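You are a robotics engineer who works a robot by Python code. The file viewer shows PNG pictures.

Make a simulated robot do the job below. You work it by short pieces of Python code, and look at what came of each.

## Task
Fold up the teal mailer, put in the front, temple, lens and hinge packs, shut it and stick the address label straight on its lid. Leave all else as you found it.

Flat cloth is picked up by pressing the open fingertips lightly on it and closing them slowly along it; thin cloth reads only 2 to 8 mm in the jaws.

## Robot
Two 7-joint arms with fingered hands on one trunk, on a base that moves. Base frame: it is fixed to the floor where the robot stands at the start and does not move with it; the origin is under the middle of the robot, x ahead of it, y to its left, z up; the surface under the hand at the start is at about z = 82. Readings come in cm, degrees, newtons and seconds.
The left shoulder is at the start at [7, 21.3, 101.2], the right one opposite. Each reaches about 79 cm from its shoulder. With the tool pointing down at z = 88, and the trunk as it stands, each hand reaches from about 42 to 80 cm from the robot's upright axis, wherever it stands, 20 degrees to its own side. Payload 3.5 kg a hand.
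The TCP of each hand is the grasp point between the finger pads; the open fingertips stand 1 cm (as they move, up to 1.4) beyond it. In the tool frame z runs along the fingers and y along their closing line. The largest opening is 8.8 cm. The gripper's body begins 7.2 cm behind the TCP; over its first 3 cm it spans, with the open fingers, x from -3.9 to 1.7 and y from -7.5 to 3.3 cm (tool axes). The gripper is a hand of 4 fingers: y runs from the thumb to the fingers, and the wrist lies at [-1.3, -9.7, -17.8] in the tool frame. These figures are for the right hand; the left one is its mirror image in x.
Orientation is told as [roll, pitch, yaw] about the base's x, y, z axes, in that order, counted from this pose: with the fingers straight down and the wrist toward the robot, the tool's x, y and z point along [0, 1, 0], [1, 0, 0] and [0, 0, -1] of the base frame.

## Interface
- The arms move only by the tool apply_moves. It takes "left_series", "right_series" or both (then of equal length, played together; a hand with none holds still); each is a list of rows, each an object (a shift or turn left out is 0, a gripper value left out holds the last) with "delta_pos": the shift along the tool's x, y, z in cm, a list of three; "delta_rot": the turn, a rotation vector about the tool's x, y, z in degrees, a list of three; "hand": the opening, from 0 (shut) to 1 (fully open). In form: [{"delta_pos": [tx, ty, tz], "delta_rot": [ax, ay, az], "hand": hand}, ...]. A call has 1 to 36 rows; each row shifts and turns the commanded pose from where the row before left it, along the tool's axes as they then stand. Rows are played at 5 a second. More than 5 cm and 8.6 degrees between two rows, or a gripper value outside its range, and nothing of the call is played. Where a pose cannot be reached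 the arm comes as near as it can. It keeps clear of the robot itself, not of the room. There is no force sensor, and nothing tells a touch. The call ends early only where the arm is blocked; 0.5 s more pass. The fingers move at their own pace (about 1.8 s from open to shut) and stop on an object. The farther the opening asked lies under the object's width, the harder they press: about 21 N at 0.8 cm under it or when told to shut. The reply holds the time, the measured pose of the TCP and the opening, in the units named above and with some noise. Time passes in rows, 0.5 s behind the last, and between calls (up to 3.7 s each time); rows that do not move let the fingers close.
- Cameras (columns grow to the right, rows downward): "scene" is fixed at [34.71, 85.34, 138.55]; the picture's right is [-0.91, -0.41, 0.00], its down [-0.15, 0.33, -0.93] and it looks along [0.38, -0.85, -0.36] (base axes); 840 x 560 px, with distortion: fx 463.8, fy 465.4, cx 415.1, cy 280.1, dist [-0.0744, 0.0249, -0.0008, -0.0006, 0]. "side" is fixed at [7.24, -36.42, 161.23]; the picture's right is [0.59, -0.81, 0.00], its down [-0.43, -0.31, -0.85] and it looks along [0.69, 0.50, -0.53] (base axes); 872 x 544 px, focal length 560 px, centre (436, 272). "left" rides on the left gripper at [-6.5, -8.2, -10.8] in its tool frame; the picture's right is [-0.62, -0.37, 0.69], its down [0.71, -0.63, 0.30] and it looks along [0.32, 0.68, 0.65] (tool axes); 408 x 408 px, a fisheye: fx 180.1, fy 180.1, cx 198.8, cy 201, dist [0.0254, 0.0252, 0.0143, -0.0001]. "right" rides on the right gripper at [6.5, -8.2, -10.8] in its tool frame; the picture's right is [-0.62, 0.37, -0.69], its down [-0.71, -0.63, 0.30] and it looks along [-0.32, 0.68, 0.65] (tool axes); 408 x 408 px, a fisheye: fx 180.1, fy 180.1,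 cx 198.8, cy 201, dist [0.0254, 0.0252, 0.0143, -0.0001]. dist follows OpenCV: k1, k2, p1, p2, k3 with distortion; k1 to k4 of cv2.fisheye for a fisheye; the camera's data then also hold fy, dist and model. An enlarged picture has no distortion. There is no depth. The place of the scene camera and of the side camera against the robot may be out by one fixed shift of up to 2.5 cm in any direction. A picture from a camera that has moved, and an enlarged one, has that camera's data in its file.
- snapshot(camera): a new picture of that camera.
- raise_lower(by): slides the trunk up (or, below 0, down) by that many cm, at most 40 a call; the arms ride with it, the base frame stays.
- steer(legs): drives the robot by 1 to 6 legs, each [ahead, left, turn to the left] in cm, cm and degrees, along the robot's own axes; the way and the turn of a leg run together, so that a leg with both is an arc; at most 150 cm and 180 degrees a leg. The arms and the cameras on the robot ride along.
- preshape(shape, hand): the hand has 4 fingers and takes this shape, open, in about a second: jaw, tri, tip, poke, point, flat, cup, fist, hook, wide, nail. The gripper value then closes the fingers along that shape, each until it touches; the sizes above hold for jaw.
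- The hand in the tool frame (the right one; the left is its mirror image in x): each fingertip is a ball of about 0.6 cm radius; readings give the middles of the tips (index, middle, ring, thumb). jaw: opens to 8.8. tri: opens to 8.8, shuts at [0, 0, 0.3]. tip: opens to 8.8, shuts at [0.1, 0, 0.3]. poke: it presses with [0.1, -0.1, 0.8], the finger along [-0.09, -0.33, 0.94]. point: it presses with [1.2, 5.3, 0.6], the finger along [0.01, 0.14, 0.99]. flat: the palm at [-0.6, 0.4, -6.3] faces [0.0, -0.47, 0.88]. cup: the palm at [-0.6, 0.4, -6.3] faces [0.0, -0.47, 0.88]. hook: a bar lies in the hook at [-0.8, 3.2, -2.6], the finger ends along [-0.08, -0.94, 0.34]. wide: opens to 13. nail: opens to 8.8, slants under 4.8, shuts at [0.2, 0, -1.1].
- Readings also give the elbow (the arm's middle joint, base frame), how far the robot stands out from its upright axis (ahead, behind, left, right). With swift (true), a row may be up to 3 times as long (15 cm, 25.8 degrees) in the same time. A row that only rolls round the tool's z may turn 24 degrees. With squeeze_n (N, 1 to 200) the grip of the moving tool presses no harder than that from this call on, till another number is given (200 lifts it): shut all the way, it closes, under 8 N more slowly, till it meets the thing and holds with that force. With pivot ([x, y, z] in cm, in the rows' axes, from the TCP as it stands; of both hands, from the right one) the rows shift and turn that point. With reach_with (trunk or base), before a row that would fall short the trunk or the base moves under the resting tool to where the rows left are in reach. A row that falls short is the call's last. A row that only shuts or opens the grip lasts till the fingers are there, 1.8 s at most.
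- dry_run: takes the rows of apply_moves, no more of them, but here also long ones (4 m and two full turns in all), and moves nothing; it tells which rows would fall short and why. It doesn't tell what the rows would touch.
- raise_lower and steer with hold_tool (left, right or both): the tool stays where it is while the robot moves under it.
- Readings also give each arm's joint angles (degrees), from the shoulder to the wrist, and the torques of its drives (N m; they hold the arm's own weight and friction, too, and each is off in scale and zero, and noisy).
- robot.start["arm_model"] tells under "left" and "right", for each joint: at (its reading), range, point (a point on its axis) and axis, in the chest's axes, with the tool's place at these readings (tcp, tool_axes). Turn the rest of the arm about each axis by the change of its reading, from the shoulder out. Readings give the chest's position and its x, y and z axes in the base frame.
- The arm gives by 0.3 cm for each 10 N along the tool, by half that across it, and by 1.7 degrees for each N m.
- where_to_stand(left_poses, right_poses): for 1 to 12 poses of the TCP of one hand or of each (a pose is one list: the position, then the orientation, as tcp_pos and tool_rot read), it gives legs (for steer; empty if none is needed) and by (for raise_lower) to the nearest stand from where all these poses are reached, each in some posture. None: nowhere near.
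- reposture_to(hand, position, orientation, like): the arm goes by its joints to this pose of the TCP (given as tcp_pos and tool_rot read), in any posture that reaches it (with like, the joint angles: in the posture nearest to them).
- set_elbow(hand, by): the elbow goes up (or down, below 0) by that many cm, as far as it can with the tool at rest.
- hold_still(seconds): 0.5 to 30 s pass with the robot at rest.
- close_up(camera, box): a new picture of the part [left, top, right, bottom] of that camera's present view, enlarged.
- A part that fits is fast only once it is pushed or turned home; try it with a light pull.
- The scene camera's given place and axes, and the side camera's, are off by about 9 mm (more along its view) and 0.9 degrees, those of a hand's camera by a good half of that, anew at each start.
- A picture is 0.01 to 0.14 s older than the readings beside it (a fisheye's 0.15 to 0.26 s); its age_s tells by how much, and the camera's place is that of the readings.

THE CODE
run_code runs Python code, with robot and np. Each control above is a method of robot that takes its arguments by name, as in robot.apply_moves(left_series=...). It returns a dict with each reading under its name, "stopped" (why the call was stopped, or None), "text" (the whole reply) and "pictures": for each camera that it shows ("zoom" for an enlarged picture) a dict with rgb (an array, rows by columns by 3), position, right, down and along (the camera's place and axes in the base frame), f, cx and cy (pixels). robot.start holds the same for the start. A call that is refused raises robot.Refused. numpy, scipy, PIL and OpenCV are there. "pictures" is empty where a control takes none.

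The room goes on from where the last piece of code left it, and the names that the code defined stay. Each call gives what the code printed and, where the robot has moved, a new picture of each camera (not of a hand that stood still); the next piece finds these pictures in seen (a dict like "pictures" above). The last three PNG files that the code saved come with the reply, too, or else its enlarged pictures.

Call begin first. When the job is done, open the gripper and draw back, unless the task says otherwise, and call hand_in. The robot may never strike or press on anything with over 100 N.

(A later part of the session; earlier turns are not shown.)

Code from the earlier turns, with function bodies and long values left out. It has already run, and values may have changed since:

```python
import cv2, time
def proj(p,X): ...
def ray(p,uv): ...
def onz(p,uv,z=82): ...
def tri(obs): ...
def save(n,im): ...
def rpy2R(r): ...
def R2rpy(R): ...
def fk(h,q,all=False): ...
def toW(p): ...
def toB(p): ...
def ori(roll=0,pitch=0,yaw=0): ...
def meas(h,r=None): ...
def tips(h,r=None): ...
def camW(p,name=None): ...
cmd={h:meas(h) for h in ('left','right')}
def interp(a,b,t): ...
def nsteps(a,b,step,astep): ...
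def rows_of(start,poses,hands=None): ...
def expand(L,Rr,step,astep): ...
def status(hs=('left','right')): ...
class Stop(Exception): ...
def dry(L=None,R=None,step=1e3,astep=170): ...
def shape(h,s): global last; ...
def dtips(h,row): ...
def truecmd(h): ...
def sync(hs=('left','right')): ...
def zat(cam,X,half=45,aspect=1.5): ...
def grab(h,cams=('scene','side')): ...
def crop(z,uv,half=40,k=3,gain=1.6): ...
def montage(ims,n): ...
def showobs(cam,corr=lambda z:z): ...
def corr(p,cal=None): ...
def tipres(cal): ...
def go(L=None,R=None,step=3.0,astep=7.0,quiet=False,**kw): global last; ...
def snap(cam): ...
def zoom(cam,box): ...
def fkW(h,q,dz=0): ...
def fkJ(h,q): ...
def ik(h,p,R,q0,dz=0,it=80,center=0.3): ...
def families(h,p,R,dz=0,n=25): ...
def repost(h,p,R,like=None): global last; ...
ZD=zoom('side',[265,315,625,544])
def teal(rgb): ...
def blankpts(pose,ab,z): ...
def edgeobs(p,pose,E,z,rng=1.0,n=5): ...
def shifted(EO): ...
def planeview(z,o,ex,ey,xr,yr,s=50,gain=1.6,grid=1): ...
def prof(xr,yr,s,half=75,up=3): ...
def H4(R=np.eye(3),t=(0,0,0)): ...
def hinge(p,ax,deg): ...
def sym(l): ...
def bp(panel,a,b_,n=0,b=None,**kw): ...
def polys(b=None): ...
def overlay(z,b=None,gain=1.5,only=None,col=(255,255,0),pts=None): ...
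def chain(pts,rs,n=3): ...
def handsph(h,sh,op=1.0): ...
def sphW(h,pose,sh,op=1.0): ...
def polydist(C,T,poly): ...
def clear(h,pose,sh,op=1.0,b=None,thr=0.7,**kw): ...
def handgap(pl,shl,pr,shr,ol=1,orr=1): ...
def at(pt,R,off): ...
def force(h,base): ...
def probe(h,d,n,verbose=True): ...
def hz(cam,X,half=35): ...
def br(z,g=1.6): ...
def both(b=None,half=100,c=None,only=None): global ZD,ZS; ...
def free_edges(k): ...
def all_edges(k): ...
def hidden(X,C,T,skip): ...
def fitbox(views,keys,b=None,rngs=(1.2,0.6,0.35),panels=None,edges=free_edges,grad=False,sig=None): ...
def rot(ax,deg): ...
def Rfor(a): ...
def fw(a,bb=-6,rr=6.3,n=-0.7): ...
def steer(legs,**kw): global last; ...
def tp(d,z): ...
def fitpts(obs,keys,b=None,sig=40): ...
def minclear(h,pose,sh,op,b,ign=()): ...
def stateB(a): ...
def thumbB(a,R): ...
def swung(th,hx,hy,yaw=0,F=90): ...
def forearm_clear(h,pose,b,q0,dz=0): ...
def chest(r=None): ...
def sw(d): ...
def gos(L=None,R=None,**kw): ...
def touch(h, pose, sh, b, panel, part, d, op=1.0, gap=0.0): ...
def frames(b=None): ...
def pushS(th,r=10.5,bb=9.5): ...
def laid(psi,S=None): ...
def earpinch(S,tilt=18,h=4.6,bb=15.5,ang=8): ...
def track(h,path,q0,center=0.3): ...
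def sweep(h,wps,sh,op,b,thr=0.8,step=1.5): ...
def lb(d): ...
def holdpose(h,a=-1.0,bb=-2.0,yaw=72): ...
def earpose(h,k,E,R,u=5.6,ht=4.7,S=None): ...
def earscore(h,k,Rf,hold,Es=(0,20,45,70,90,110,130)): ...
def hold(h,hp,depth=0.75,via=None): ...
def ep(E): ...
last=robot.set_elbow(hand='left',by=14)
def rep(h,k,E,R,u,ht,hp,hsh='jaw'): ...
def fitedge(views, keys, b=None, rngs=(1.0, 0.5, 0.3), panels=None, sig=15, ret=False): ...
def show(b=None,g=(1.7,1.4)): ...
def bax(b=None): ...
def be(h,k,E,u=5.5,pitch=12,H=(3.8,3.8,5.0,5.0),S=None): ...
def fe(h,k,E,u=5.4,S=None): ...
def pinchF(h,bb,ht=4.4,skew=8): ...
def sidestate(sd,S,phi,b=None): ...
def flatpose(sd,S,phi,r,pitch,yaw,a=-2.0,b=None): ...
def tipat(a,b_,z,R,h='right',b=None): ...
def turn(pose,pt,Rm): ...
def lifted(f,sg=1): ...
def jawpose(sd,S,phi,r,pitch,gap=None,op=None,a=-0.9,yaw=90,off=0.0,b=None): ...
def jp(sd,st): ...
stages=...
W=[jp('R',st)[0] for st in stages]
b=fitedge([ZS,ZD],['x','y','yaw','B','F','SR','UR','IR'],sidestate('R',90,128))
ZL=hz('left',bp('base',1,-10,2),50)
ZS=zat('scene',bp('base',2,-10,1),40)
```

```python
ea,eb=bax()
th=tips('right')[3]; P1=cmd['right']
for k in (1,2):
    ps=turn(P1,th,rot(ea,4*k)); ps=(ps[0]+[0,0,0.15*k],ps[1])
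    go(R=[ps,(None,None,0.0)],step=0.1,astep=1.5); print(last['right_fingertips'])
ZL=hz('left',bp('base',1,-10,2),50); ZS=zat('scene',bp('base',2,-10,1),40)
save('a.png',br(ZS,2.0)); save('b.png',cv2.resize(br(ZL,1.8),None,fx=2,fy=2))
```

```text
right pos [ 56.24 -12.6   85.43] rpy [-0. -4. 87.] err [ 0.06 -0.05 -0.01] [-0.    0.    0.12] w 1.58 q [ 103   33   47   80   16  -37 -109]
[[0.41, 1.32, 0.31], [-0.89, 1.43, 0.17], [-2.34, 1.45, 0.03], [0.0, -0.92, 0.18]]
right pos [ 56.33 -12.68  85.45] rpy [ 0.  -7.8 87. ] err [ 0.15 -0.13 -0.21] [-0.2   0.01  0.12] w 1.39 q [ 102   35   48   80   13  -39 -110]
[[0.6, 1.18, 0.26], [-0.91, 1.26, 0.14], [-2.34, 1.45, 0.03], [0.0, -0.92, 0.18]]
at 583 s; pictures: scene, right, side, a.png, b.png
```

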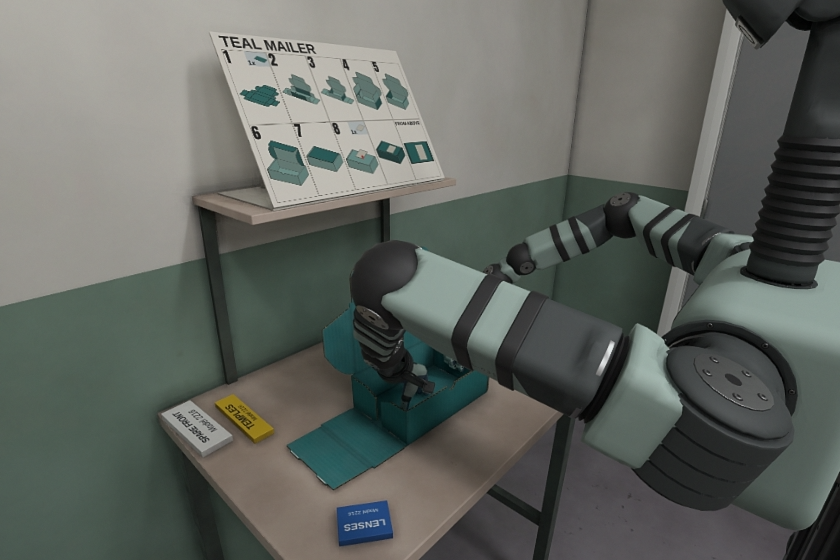

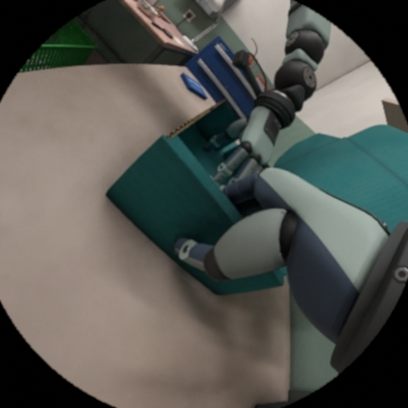

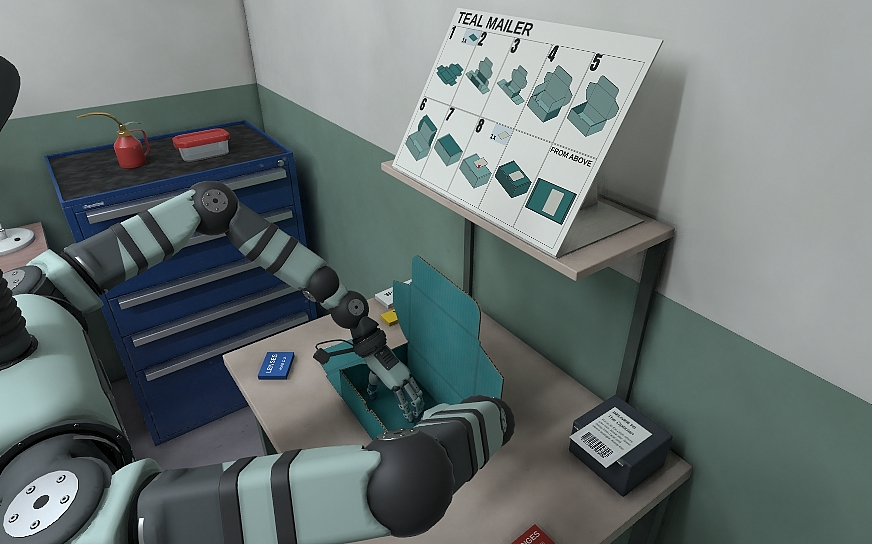

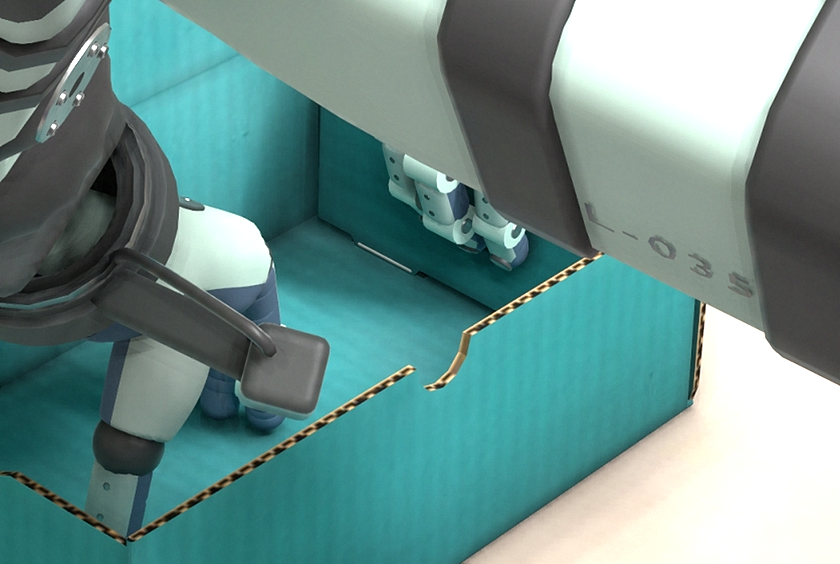

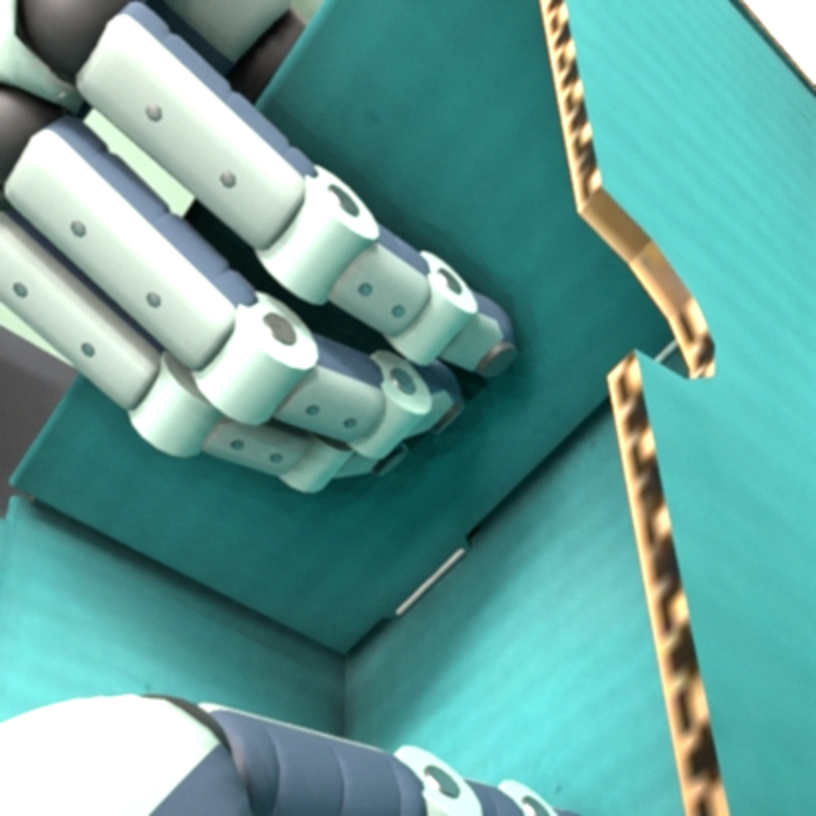

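```python
go(R=[(None,None,0.0),(None,None,0.0)],squeeze_n=200); print(last['right_fingertips'])
z1=zat('scene',bp('base',3.9,-11.2,0),16); save('a.png',br(z1,2.2))
th=tips('right')[3]; ps=turn(cmd['right'],th,rot(ea,-5)); ps=(ps[0]-[0,0,0.25],ps[1])
go(R=[ps,(None,None,0.0)],step=0.1,astep=1.5); print(last['right_fingertips'])
z2=zat('scene',bp('base',3.9,-11.2,0),16); save('b.png',br(z2,2.2))
ZL=hz('left',bp('base',2,-11,1),35); save('c.png',cv2.resize(br(ZL,1.8),None,fx=2,fy=2))
```

```text
right pos [ 56.25 -12.68  85.44] rpy [ 0.1 -8.  87.1] err [ 0.07 -0.12 -0.22] [0.01 0.1  0.24] w 0.9 q [ 102   35   48   80   13  -39 -110]
[[0.53, 0.82, 0.26], [-0.92, 1.02, 0.21], [-2.35, 0.97, -0.06], [-0.05, -0.72, 0.15]]
right pos [ 56.27 -12.63  85.4 ] rpy [-0.2 -3.5 87. ] err [ 0.09 -0.11  0.06] [ 0.49 -0.23  0.11] w 0.89 q [ 104   32   46   80   16  -37 -109]
[[0.53, 0.82, 0.26], [-0.84, 0.94, 0.19], [-2.35, 0.97, -0.06], [-0.05, -0.72, 0.15]]
at 589 s; pictures: scene, right, side, a.png, b.png, c.png
```

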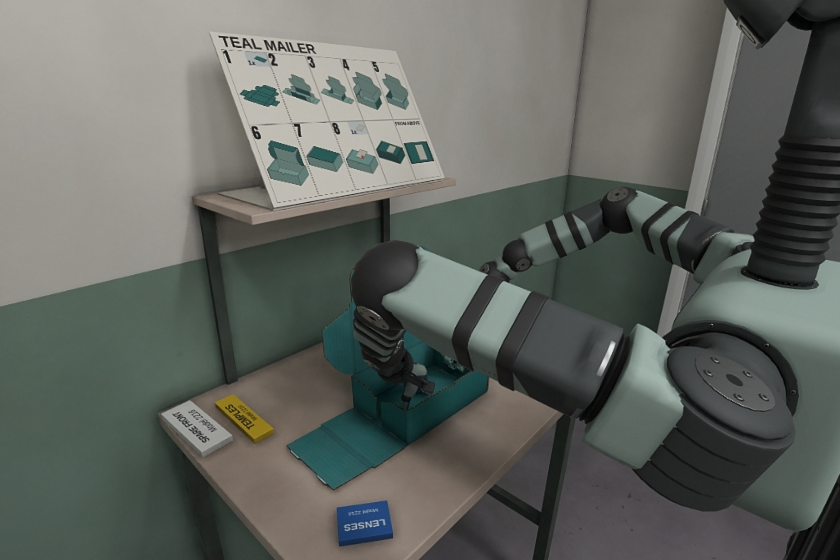

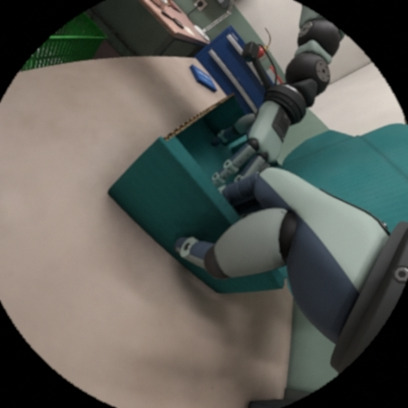

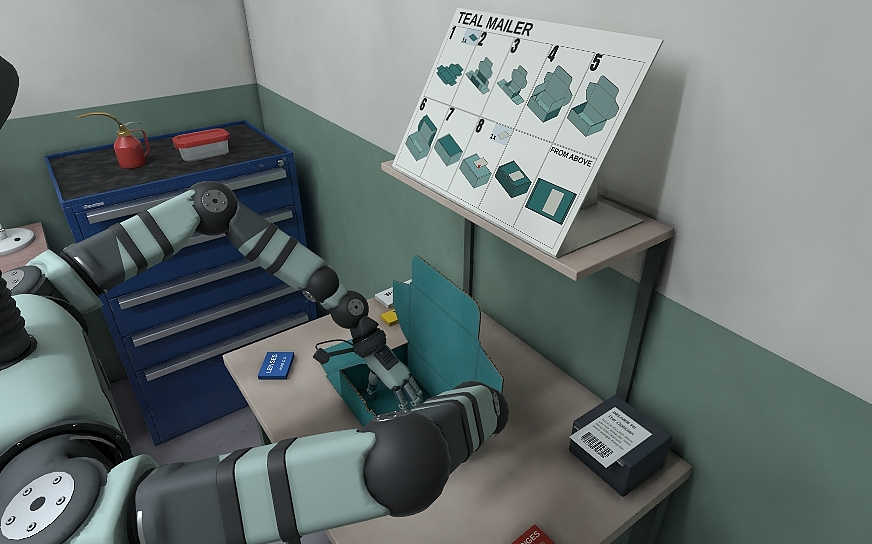

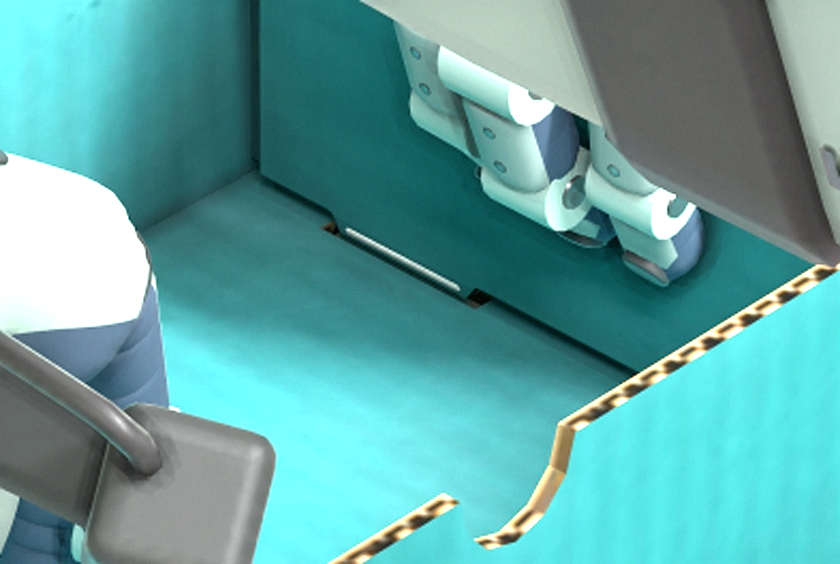

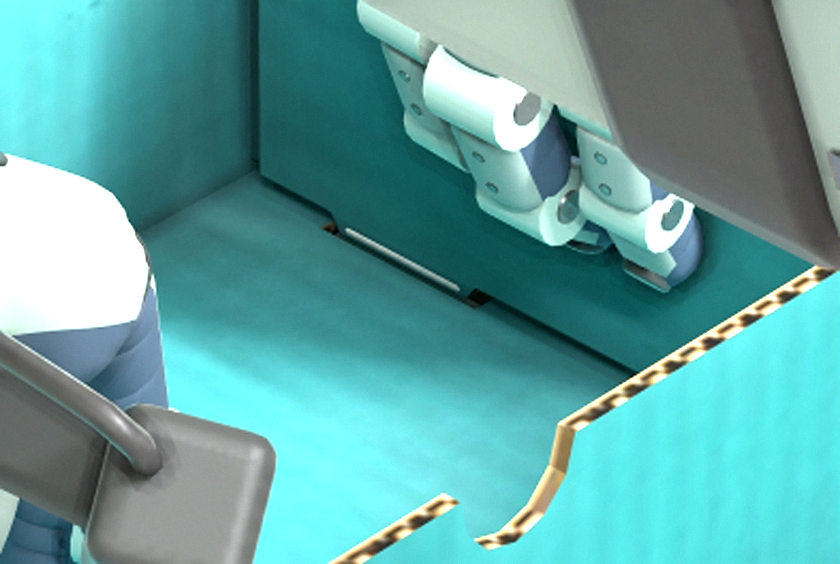

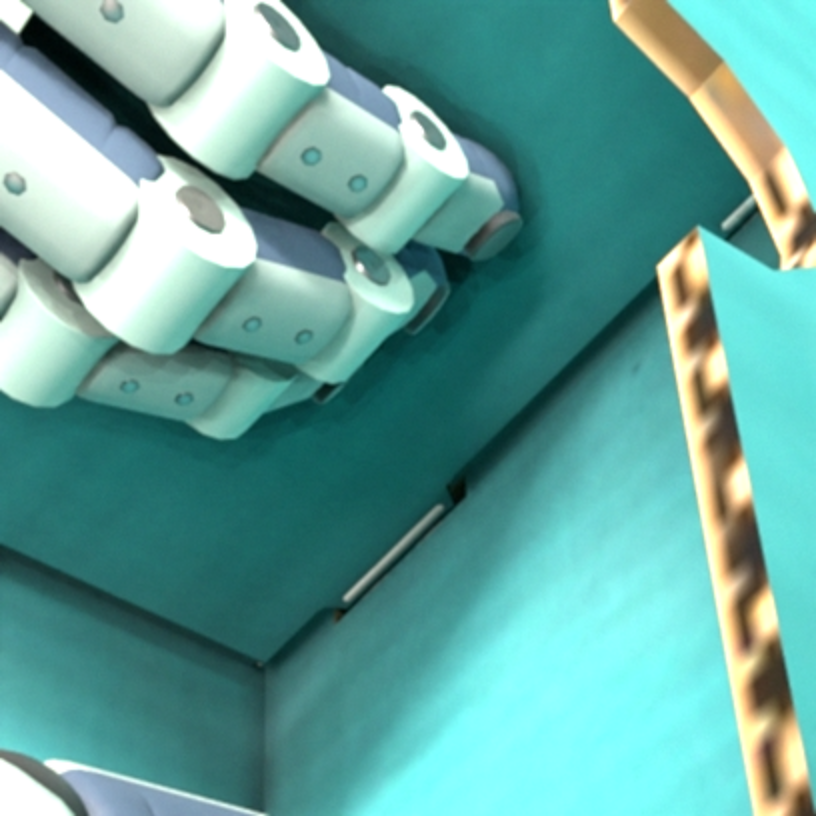

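```python
go(R=[(None,None,0.16),(None,None,0.16),(None,None,0.3),(None,None,0.3)]); print(last['right_fingertips'])
z2=zat('scene',bp('base',3.9,-11.2,0),16); save('b.png',br(z2,2.2))
ZL=hz('left',bp('base',2,-11,3),55); save('c.png',cv2.resize(br(ZL,1.8),None,fx=2,fy=2))
```

```text
right pos [ 56.21 -12.6   85.09] rpy [ 0.1 -3.1 86.9] err [ 0.03 -0.07 -0.25] [0.11 0.09 0.03] w 2.54 q [ 104   32   46   80   16  -37 -109]
[[0.56, 1.9, 0.41], [-0.87, 1.9, 0.32], [-2.3, 1.84, -0.03], [-0.01, -1.85, 0.22]]
at 594 s; pictures: scene, right, side, b.png, c.png
```

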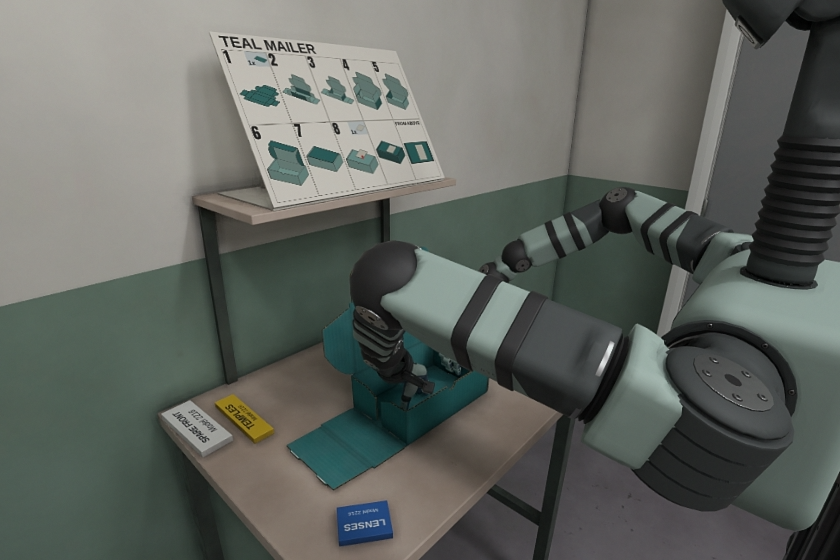

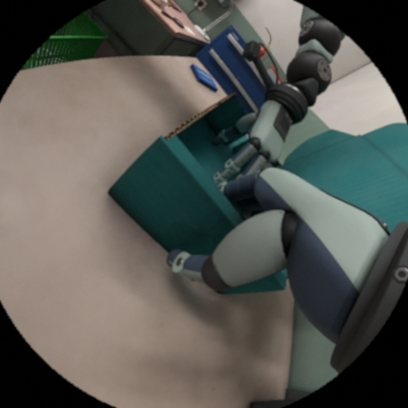

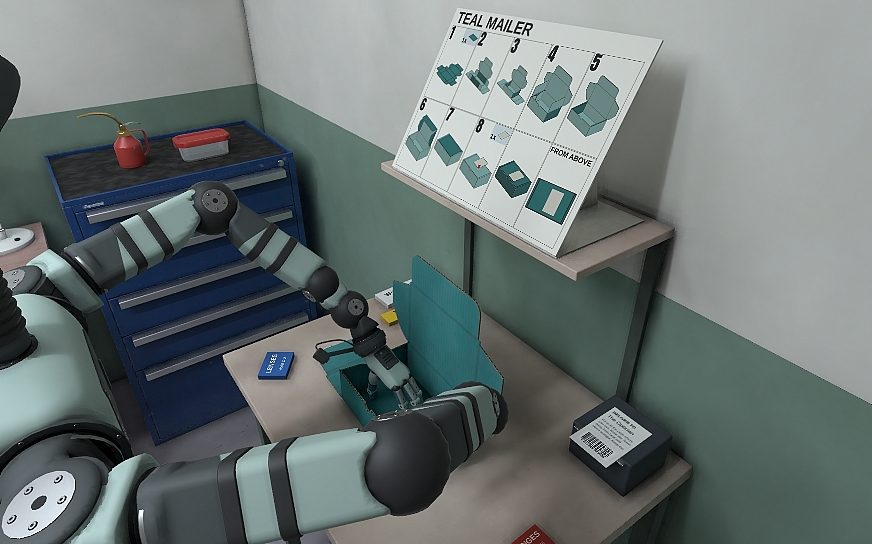

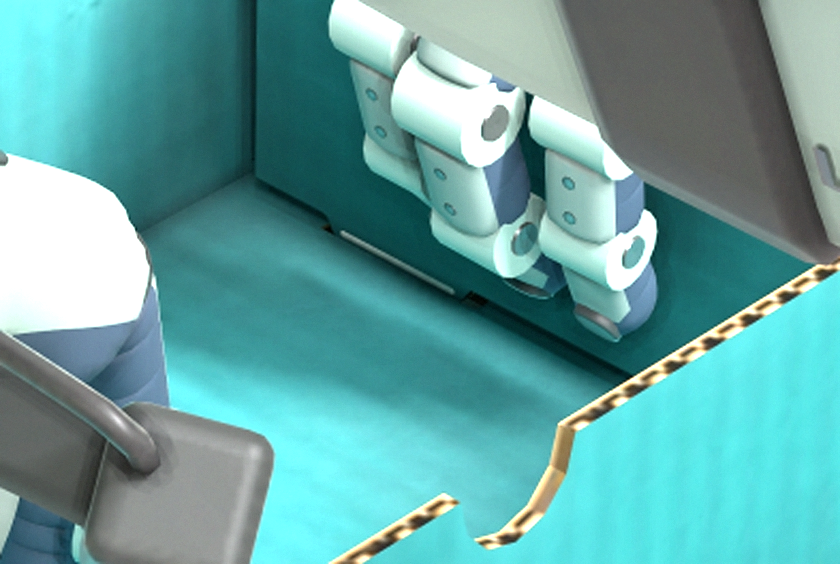

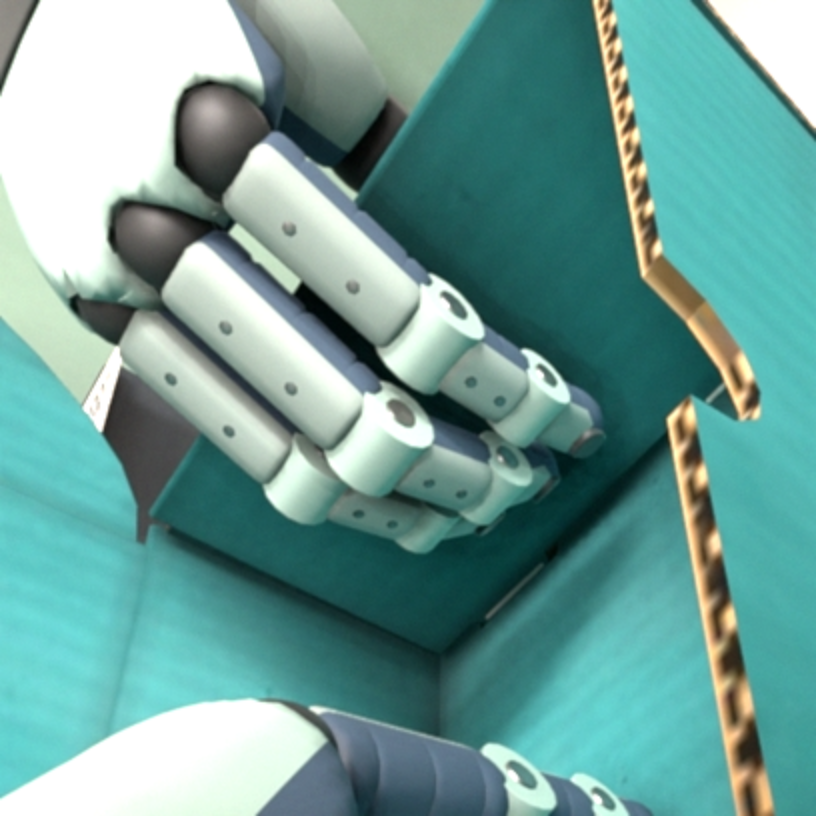

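```python
go(R=[(None,None,0.5),(None,None,0.5)],quiet=True)
gos(R=[(cmd['right'][0]+[0,0,8],None),(np.array([47,-30,96.]),ori(0,0,60),1.0)],step=2.5)
BOX=sidestate('R',90,180)
both(half=60,c=bp('base',0,-10,4))
z2=zat('scene',bp('base',3.9,-11.2,0),16); save('a.png',br(z2,2.2)); save('b.png',br(ZD,1.5))
ZL=hz('left',bp('base',2,-11,3),55); save('c.png',cv2.resize(br(ZL,1.8),None,fx=2,fy=2))
```

```text
right pos [ 47.07 -30.12  95.89] rpy [ 0.2 -0.1 60. ] err [ 0.07 -0.12 -0.11] [0.19 0.12 0.  ] w 8.26 q [ 142   72   36  110   45  -26 -106]
at 603 s; pictures: scene, right, side, a.png, b.png, c.png
```

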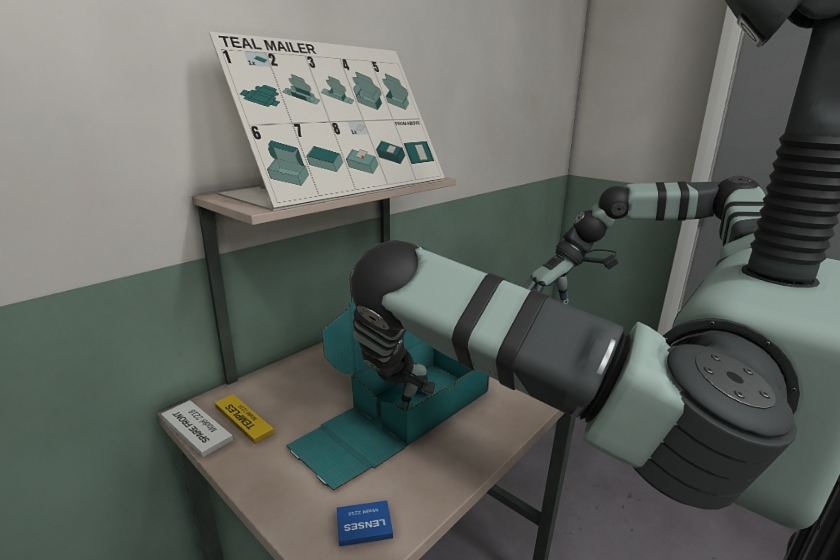

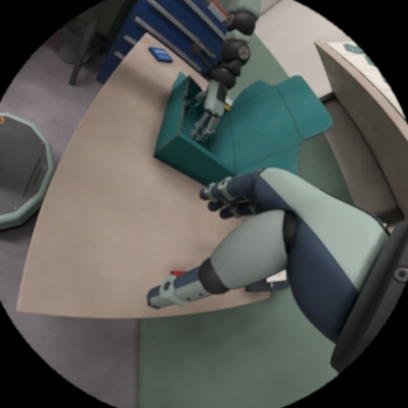

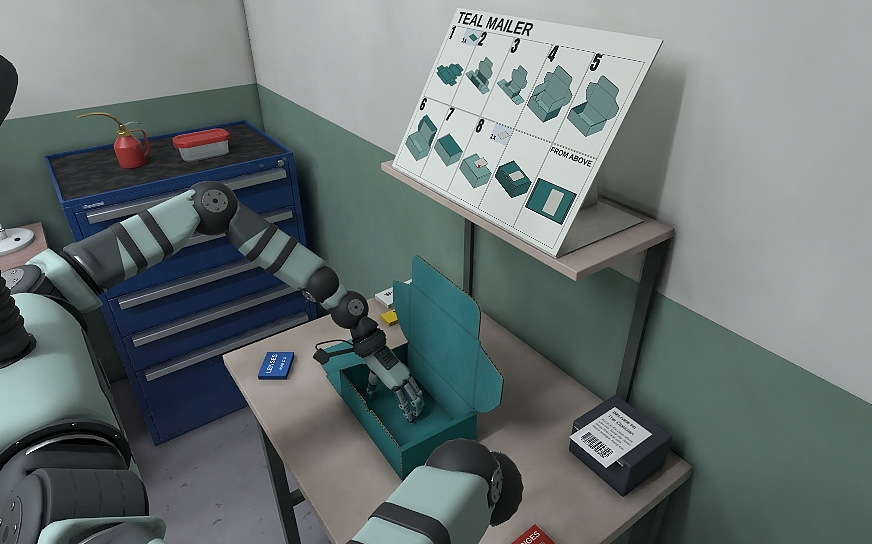

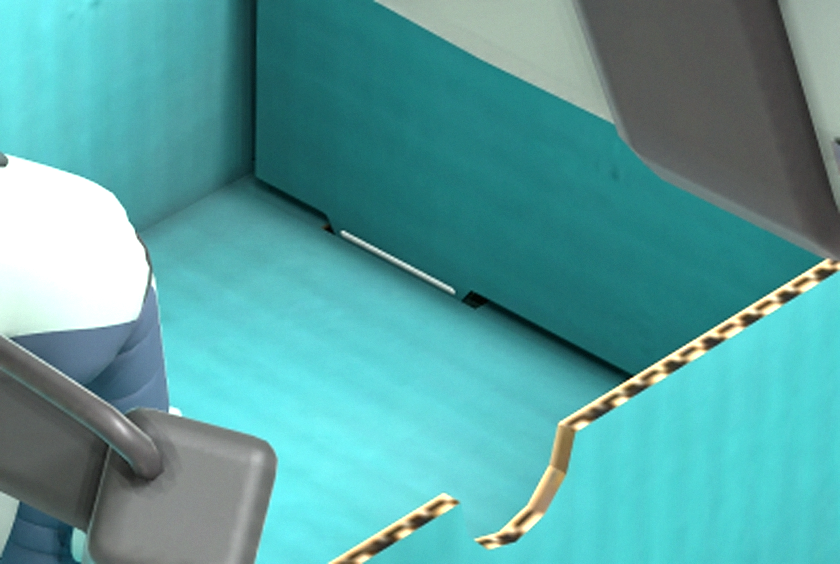

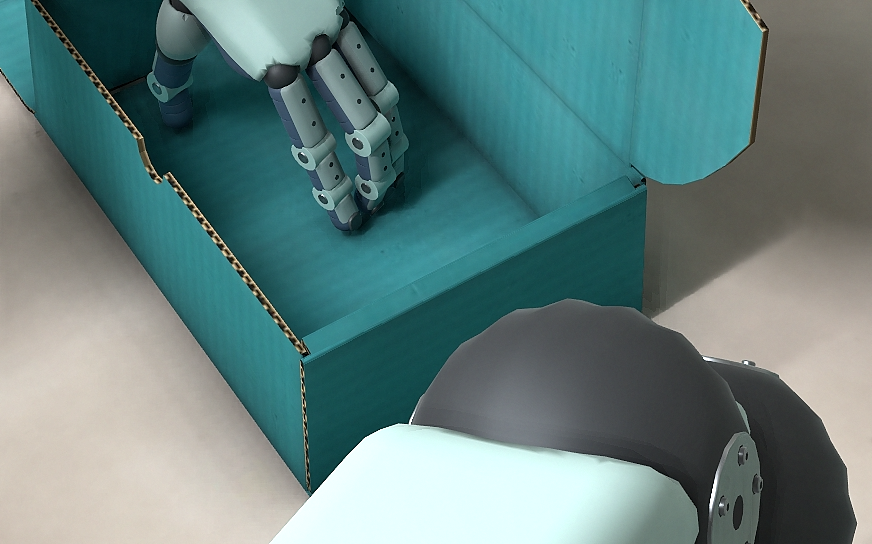

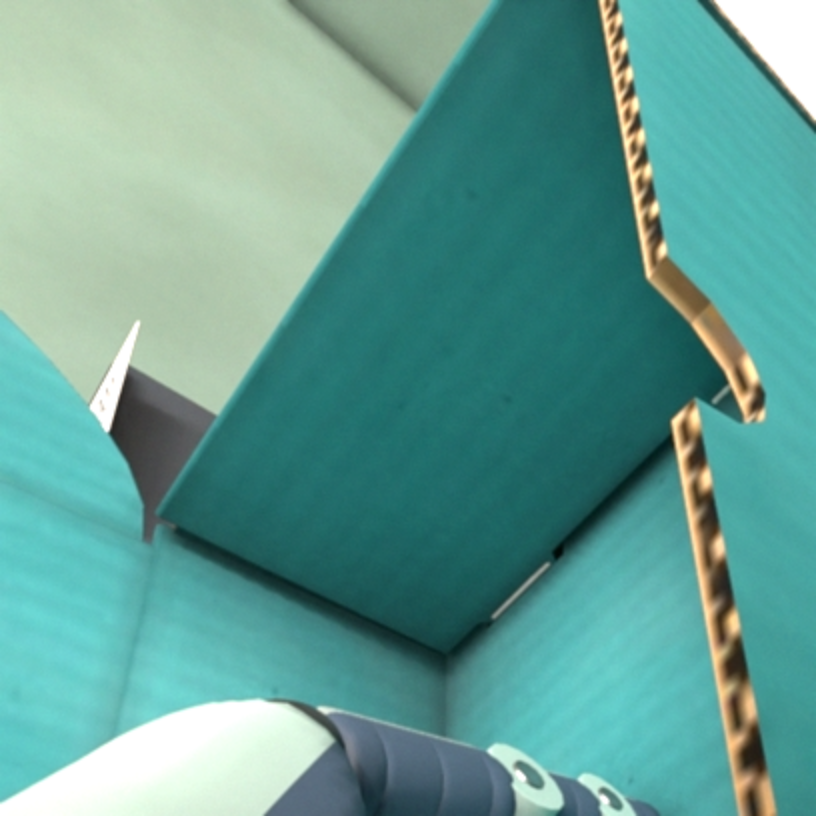

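```python
PZ={}
PZ['Ls']=zat('scene',[44,27,83],35); PZ['Ld']=zat('side',[44,27,83],30)
save('a.png',br(PZ['Ls'],1.5)); save('b.png',br(PZ['Ld'],1.4))
```

```text
at 605 s; pictures: a.png, b.png
```

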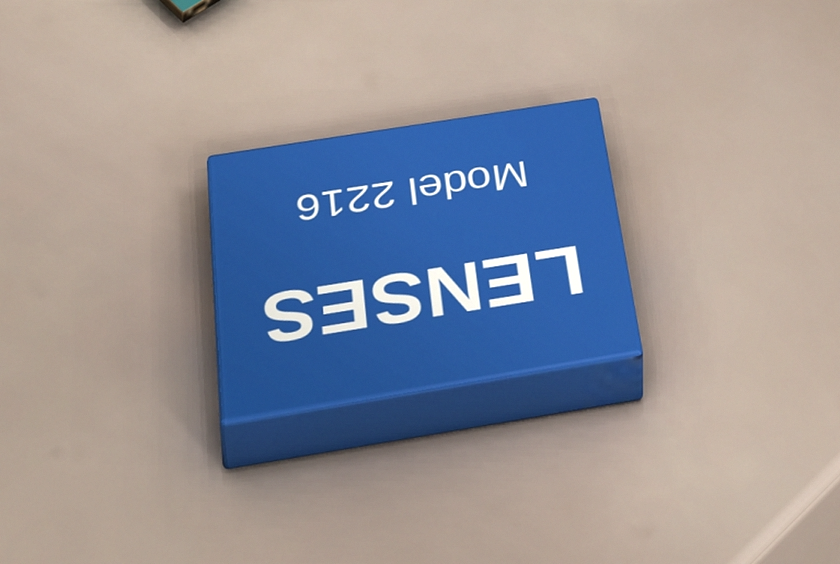

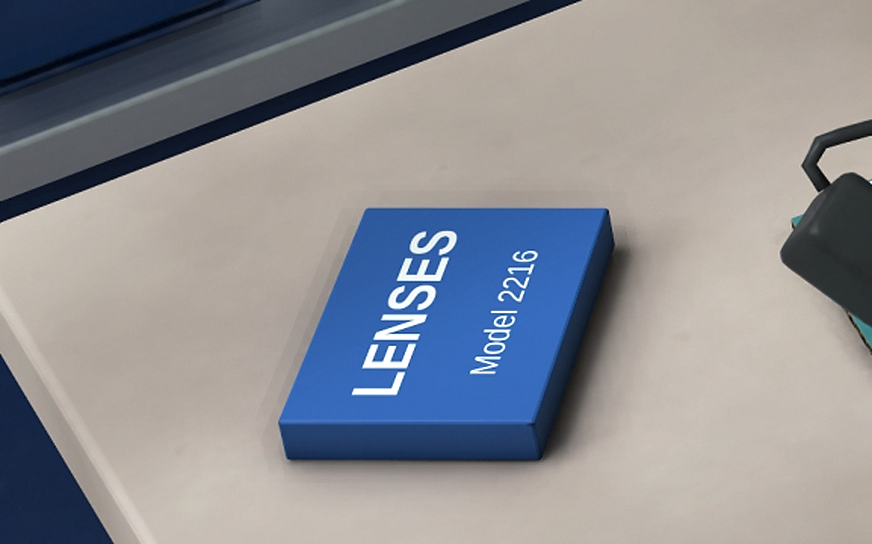

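```python
def corners(z1,c1,z2,c2):
    P=[]
    for u,v in zip(c1,c2):
        X,e=tri([(corr(z1),np.array(u,float)),(corr(z2),np.array(v,float))]); P.append(X); print(X,e)
    return np.array(P)
def rect(P):
    c=P.mean(0); u=(P[1]-P[0]+P[2]-P[3])/2; v=(P[3]-P[0]+P[2]-P[1])/2
    yaw=(np.degrees(np.arctan2(u[1],u[0])))
    d=dict(c=c,L=float(np.linalg.norm(u[:2])),W=float(np.linalg.norm(v[:2])),yaw=float(yaw),top=float(c[2])); print(d); return d
PK={}
PK['lens']=rect(corners(PZ['Ls'],[(598,98),(208,156),(221,420),(642,353)],PZ['Ld'],[(534,424),(609,209),(366,208),(279,422)]))
PZ['Ts']=zat('scene',[80,30,83],42); PZ['Td']=zat('side',[80,30,83],32)
save('a.png',br(PZ['Ts'],1.4)); save('b.png',br(PZ['Td'],1.3))
```

```text
[44.21 22.31 83.23] [0.02, 0.02]
[48.69 28.28 83.23] [0.01, 0.01]
[44.08 31.7  83.28] [0.01, 0.01]
[39.63 25.75 83.25] [0.02, 0.02]
{'c': array([44.15, 27.01, 83.25]), 'L': 7.445177005462095, 'W': 5.735186625951328, 'yaw': 53.18454623214734, 'top': 83.24596567257805}
at 608 s; pictures: a.png, b.png
```

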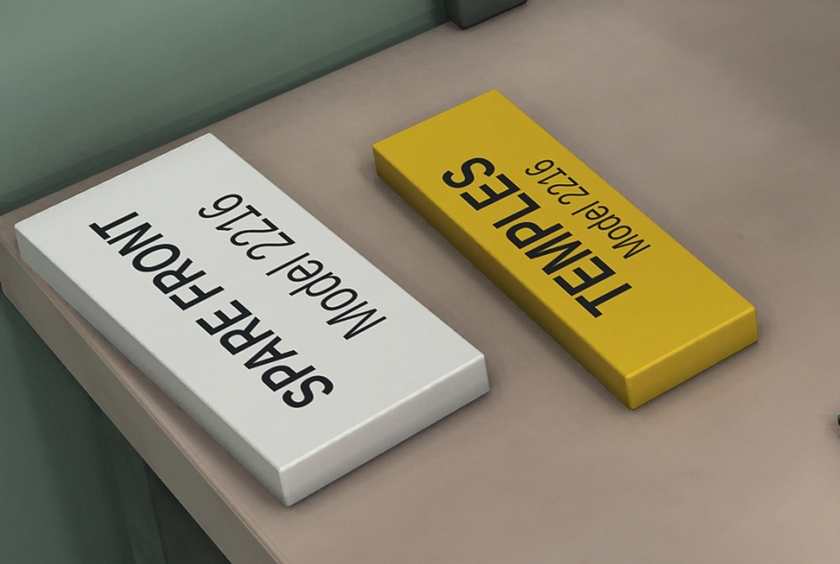

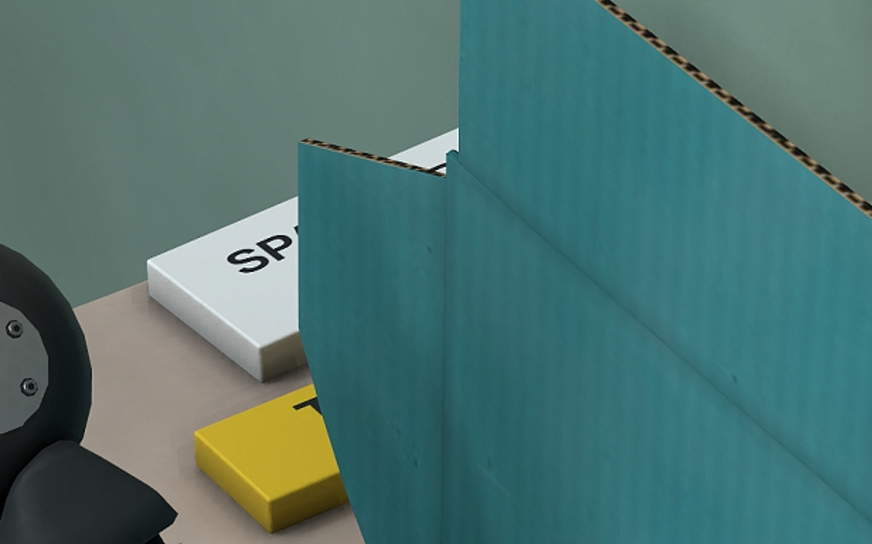

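```python
for nm,c1,c2,far in [('front',[(484,353),(279,470)],[(260,347),(148,261)],[(210,134),(15,226)]),('temple',[(754,307),(626,377)],[(270,501),(195,432)],[(496,90),(373,146)])]:
    N=corners(PZ['Ts'],c1,PZ['Td'],c2); zt=N[:,2].mean()
    Fp=[onz(corr(PZ['Ts']),np.array(u,float),zt) for u in far]
    PK[nm]=rect(np.array([N[0],Fp[0],Fp[1],N[1]]))
print('table pts',onz(corr(PZ['Ts']),np.array([288,505.]),82.1),tri([(corr(PZ['Ts']),np.array([490,391.])),(corr(PZ['Td']),np.array([263,381.]))]))
go(L=[(cmd['left'][0]+[0,0,0.3],None)],quiet=True)
gos(L=[(cmd['left'][0]+[0,-4,0],None)],step=0.5)
both(half=110)
b=fitedge([ZS,ZD],['x','y','yaw'],dict(BOX,y=BOX['y']-3.7),rngs=(2,1,0.5,0.3),panels=['F','SL','IL','EFL','EBL','WL','WR','T']); show(b)
```

```text
[74.22 31.01 83.4 ] [0.01, 0.01]
[73.98 36.76 83.31] [0.02, 0.02]
{'c': array([81.76, 34.27, 83.36]), 'L': 15.32803117916293, 'W': 5.737976429784626, 'yaw': 2.8654045447355823, 'top': 83.3556597267692}
[70.68 24.87 83.24] [0.01, 0.01]
[70.7  28.79 83.24] [0.01, 0.01]
{'c': array([78.11, 26.76, 83.24]), 'L': 14.837487549035323, 'W': 3.9274424171635016, 'yaw': -0.5332763600534768, 'top': 83.2434191612922}
table pts [74.04 36.7  82.1 ] (array([74.24, 31.03, 82.15]), [0.03, 0.03])
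left pos [56.84 -1.65 83.05] rpy [  0.3  -0.9 -72.8] err [ 0.17 -0.08  0.55] [-0.77 -0.55  0.07] w 8.79 q [105   8  37  79   1 -16 -75]
{'x': 57.8, 'y': -3.1, 'yaw': -3.0} F:41/41 SL:21/24 IL:17/43 EFL:11/11 EBL:15/15 WL:26/27 T:17/17 WR:20/20
at 613 s; pictures: scene, left, side, a.png, b.png
```

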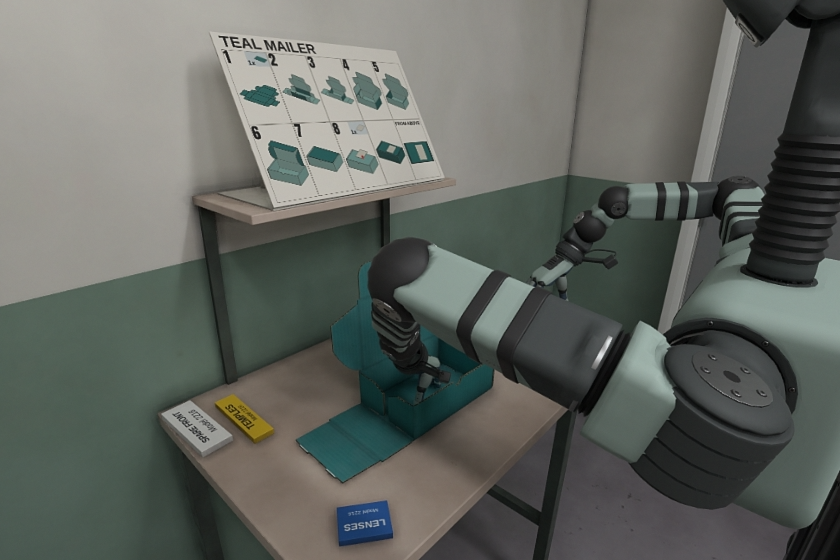

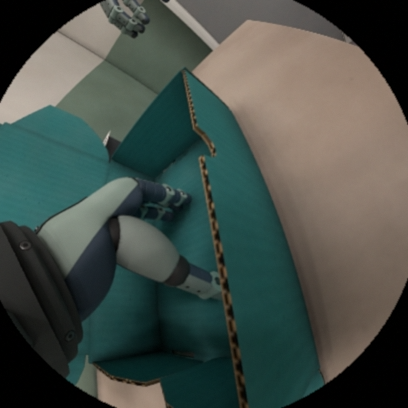

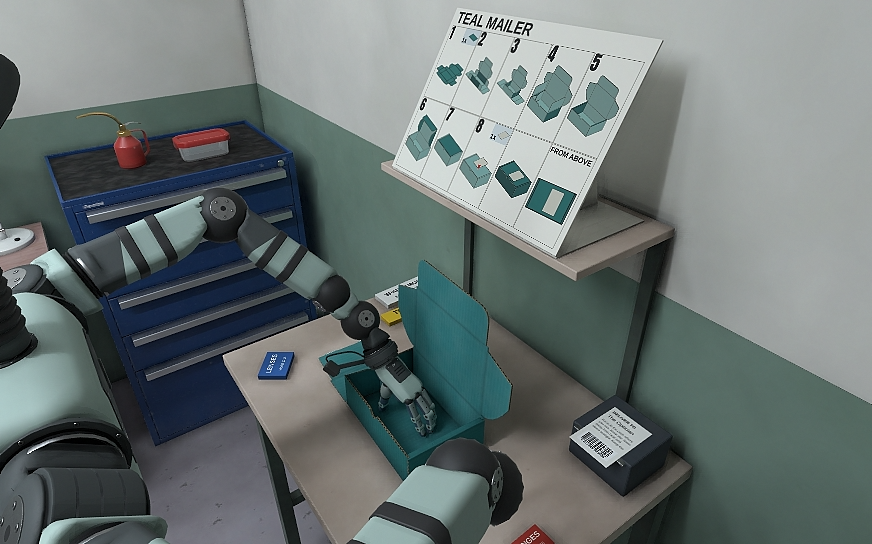

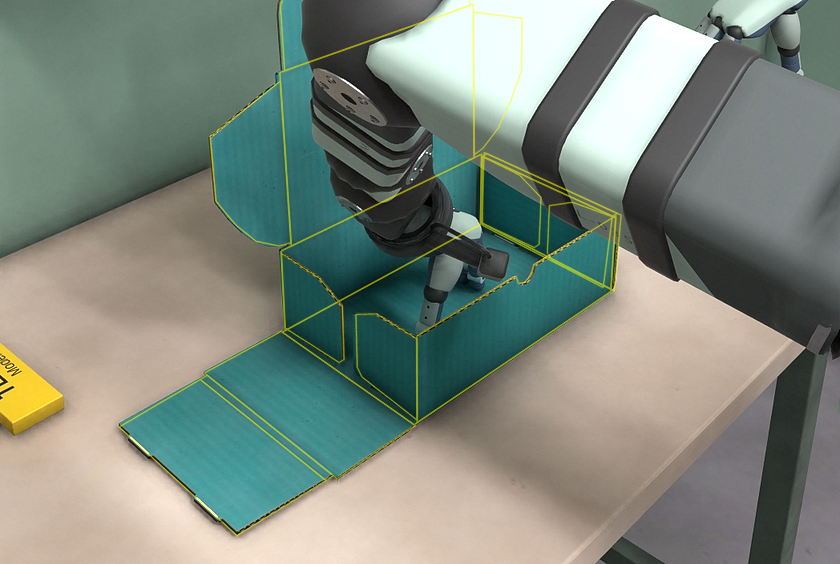

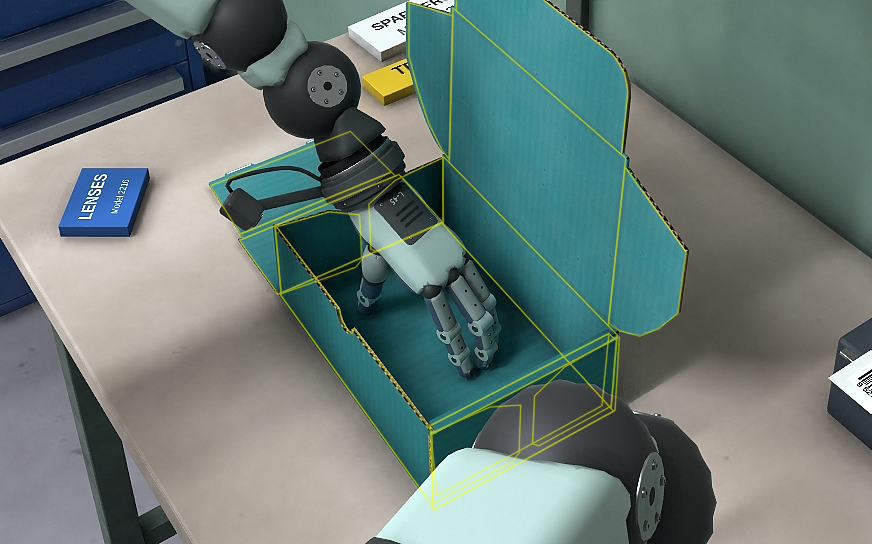

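```python
BOX=b
pl=cmd['left']
wp=[(pl[0]+[0,0,2],pl[1]),(pl[0]+[-0.5,0,11.5],pl[1]),(np.array([51,29,95.]),ori(0,-10,-70))]
print(sweep('left',wp[1:],'jaw',1,BOX,thr=0.4))
gos(L=wp,quiet=True); shape('left','flat')
pp=pinchF('right',2.0,skew=10)
gos(R=[(np.array([46,-12,96.]),ori(0,0,30)),(pp[0]+[0,0,7],pp[1],0.45)],quiet=True)
both(half=110)
BOX=fitedge([ZS,ZD],['x','y','yaw','B','F','Ld','EFL','EBL','SL'],BOX,panels=['F','SL','IL','EFL','EBL','WL','WR','T'])
pp=pinchF('right',2.0,skew=10)
gos(R=[(pp[0],pp[1])],step=2)
go(R=[(None,None,0.2),(None,None,0.0),(None,None,0.0)])
print(last['right_fingertips'],last['left_fingertips'])
show()
```

```text
{}
left flat [[-0.82, 7.57, -1.49], [0.88, 8.64, -1.24], [2.75, 7.74, -1.6], [-4.12, 4.41, -3.79]] None
{'x': 57.8, 'y': -3.1, 'yaw': -2.9, 'B': 89.2, 'F': 90.9, 'Ld': -2.1, 'EFL': 93.6, 'EBL': 90.7, 'SL': 1.4} SL:14/14 IL:23/30 F:17/17 EFL:4/4 EBL:4/4 WL:9/9 WR:20/20 T:10/10
right pos [50.69 -0.71 87.04] rpy [-0.1  0.3  7.1] err [ 0.07 -0.02  0.05] [-0.14  0.29  0.01] w 3.86 q [116   2  51 110  51  24   7]
right pos [50.64 -0.94 87.06] rpy [0.1 0.3 7.3] err [ 0.01 -0.25  0.07] [0.06 0.31 0.21] w 0.0 q [116   3  51 111  51  25   7]
[[0.59, 0.39, 0.42], [-0.98, 0.22, 0.2], [-2.41, -0.09, -0.01], [0.07, -0.68, 0.25]] [[-1.01, 7.85, -1.64], [0.81, 8.88, -1.57], [2.68, 8.04, -1.96], [-3.44, 4.74, -3.91]]
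at 626 s; pictures: scene, right, left, side, a.png, b.png
```

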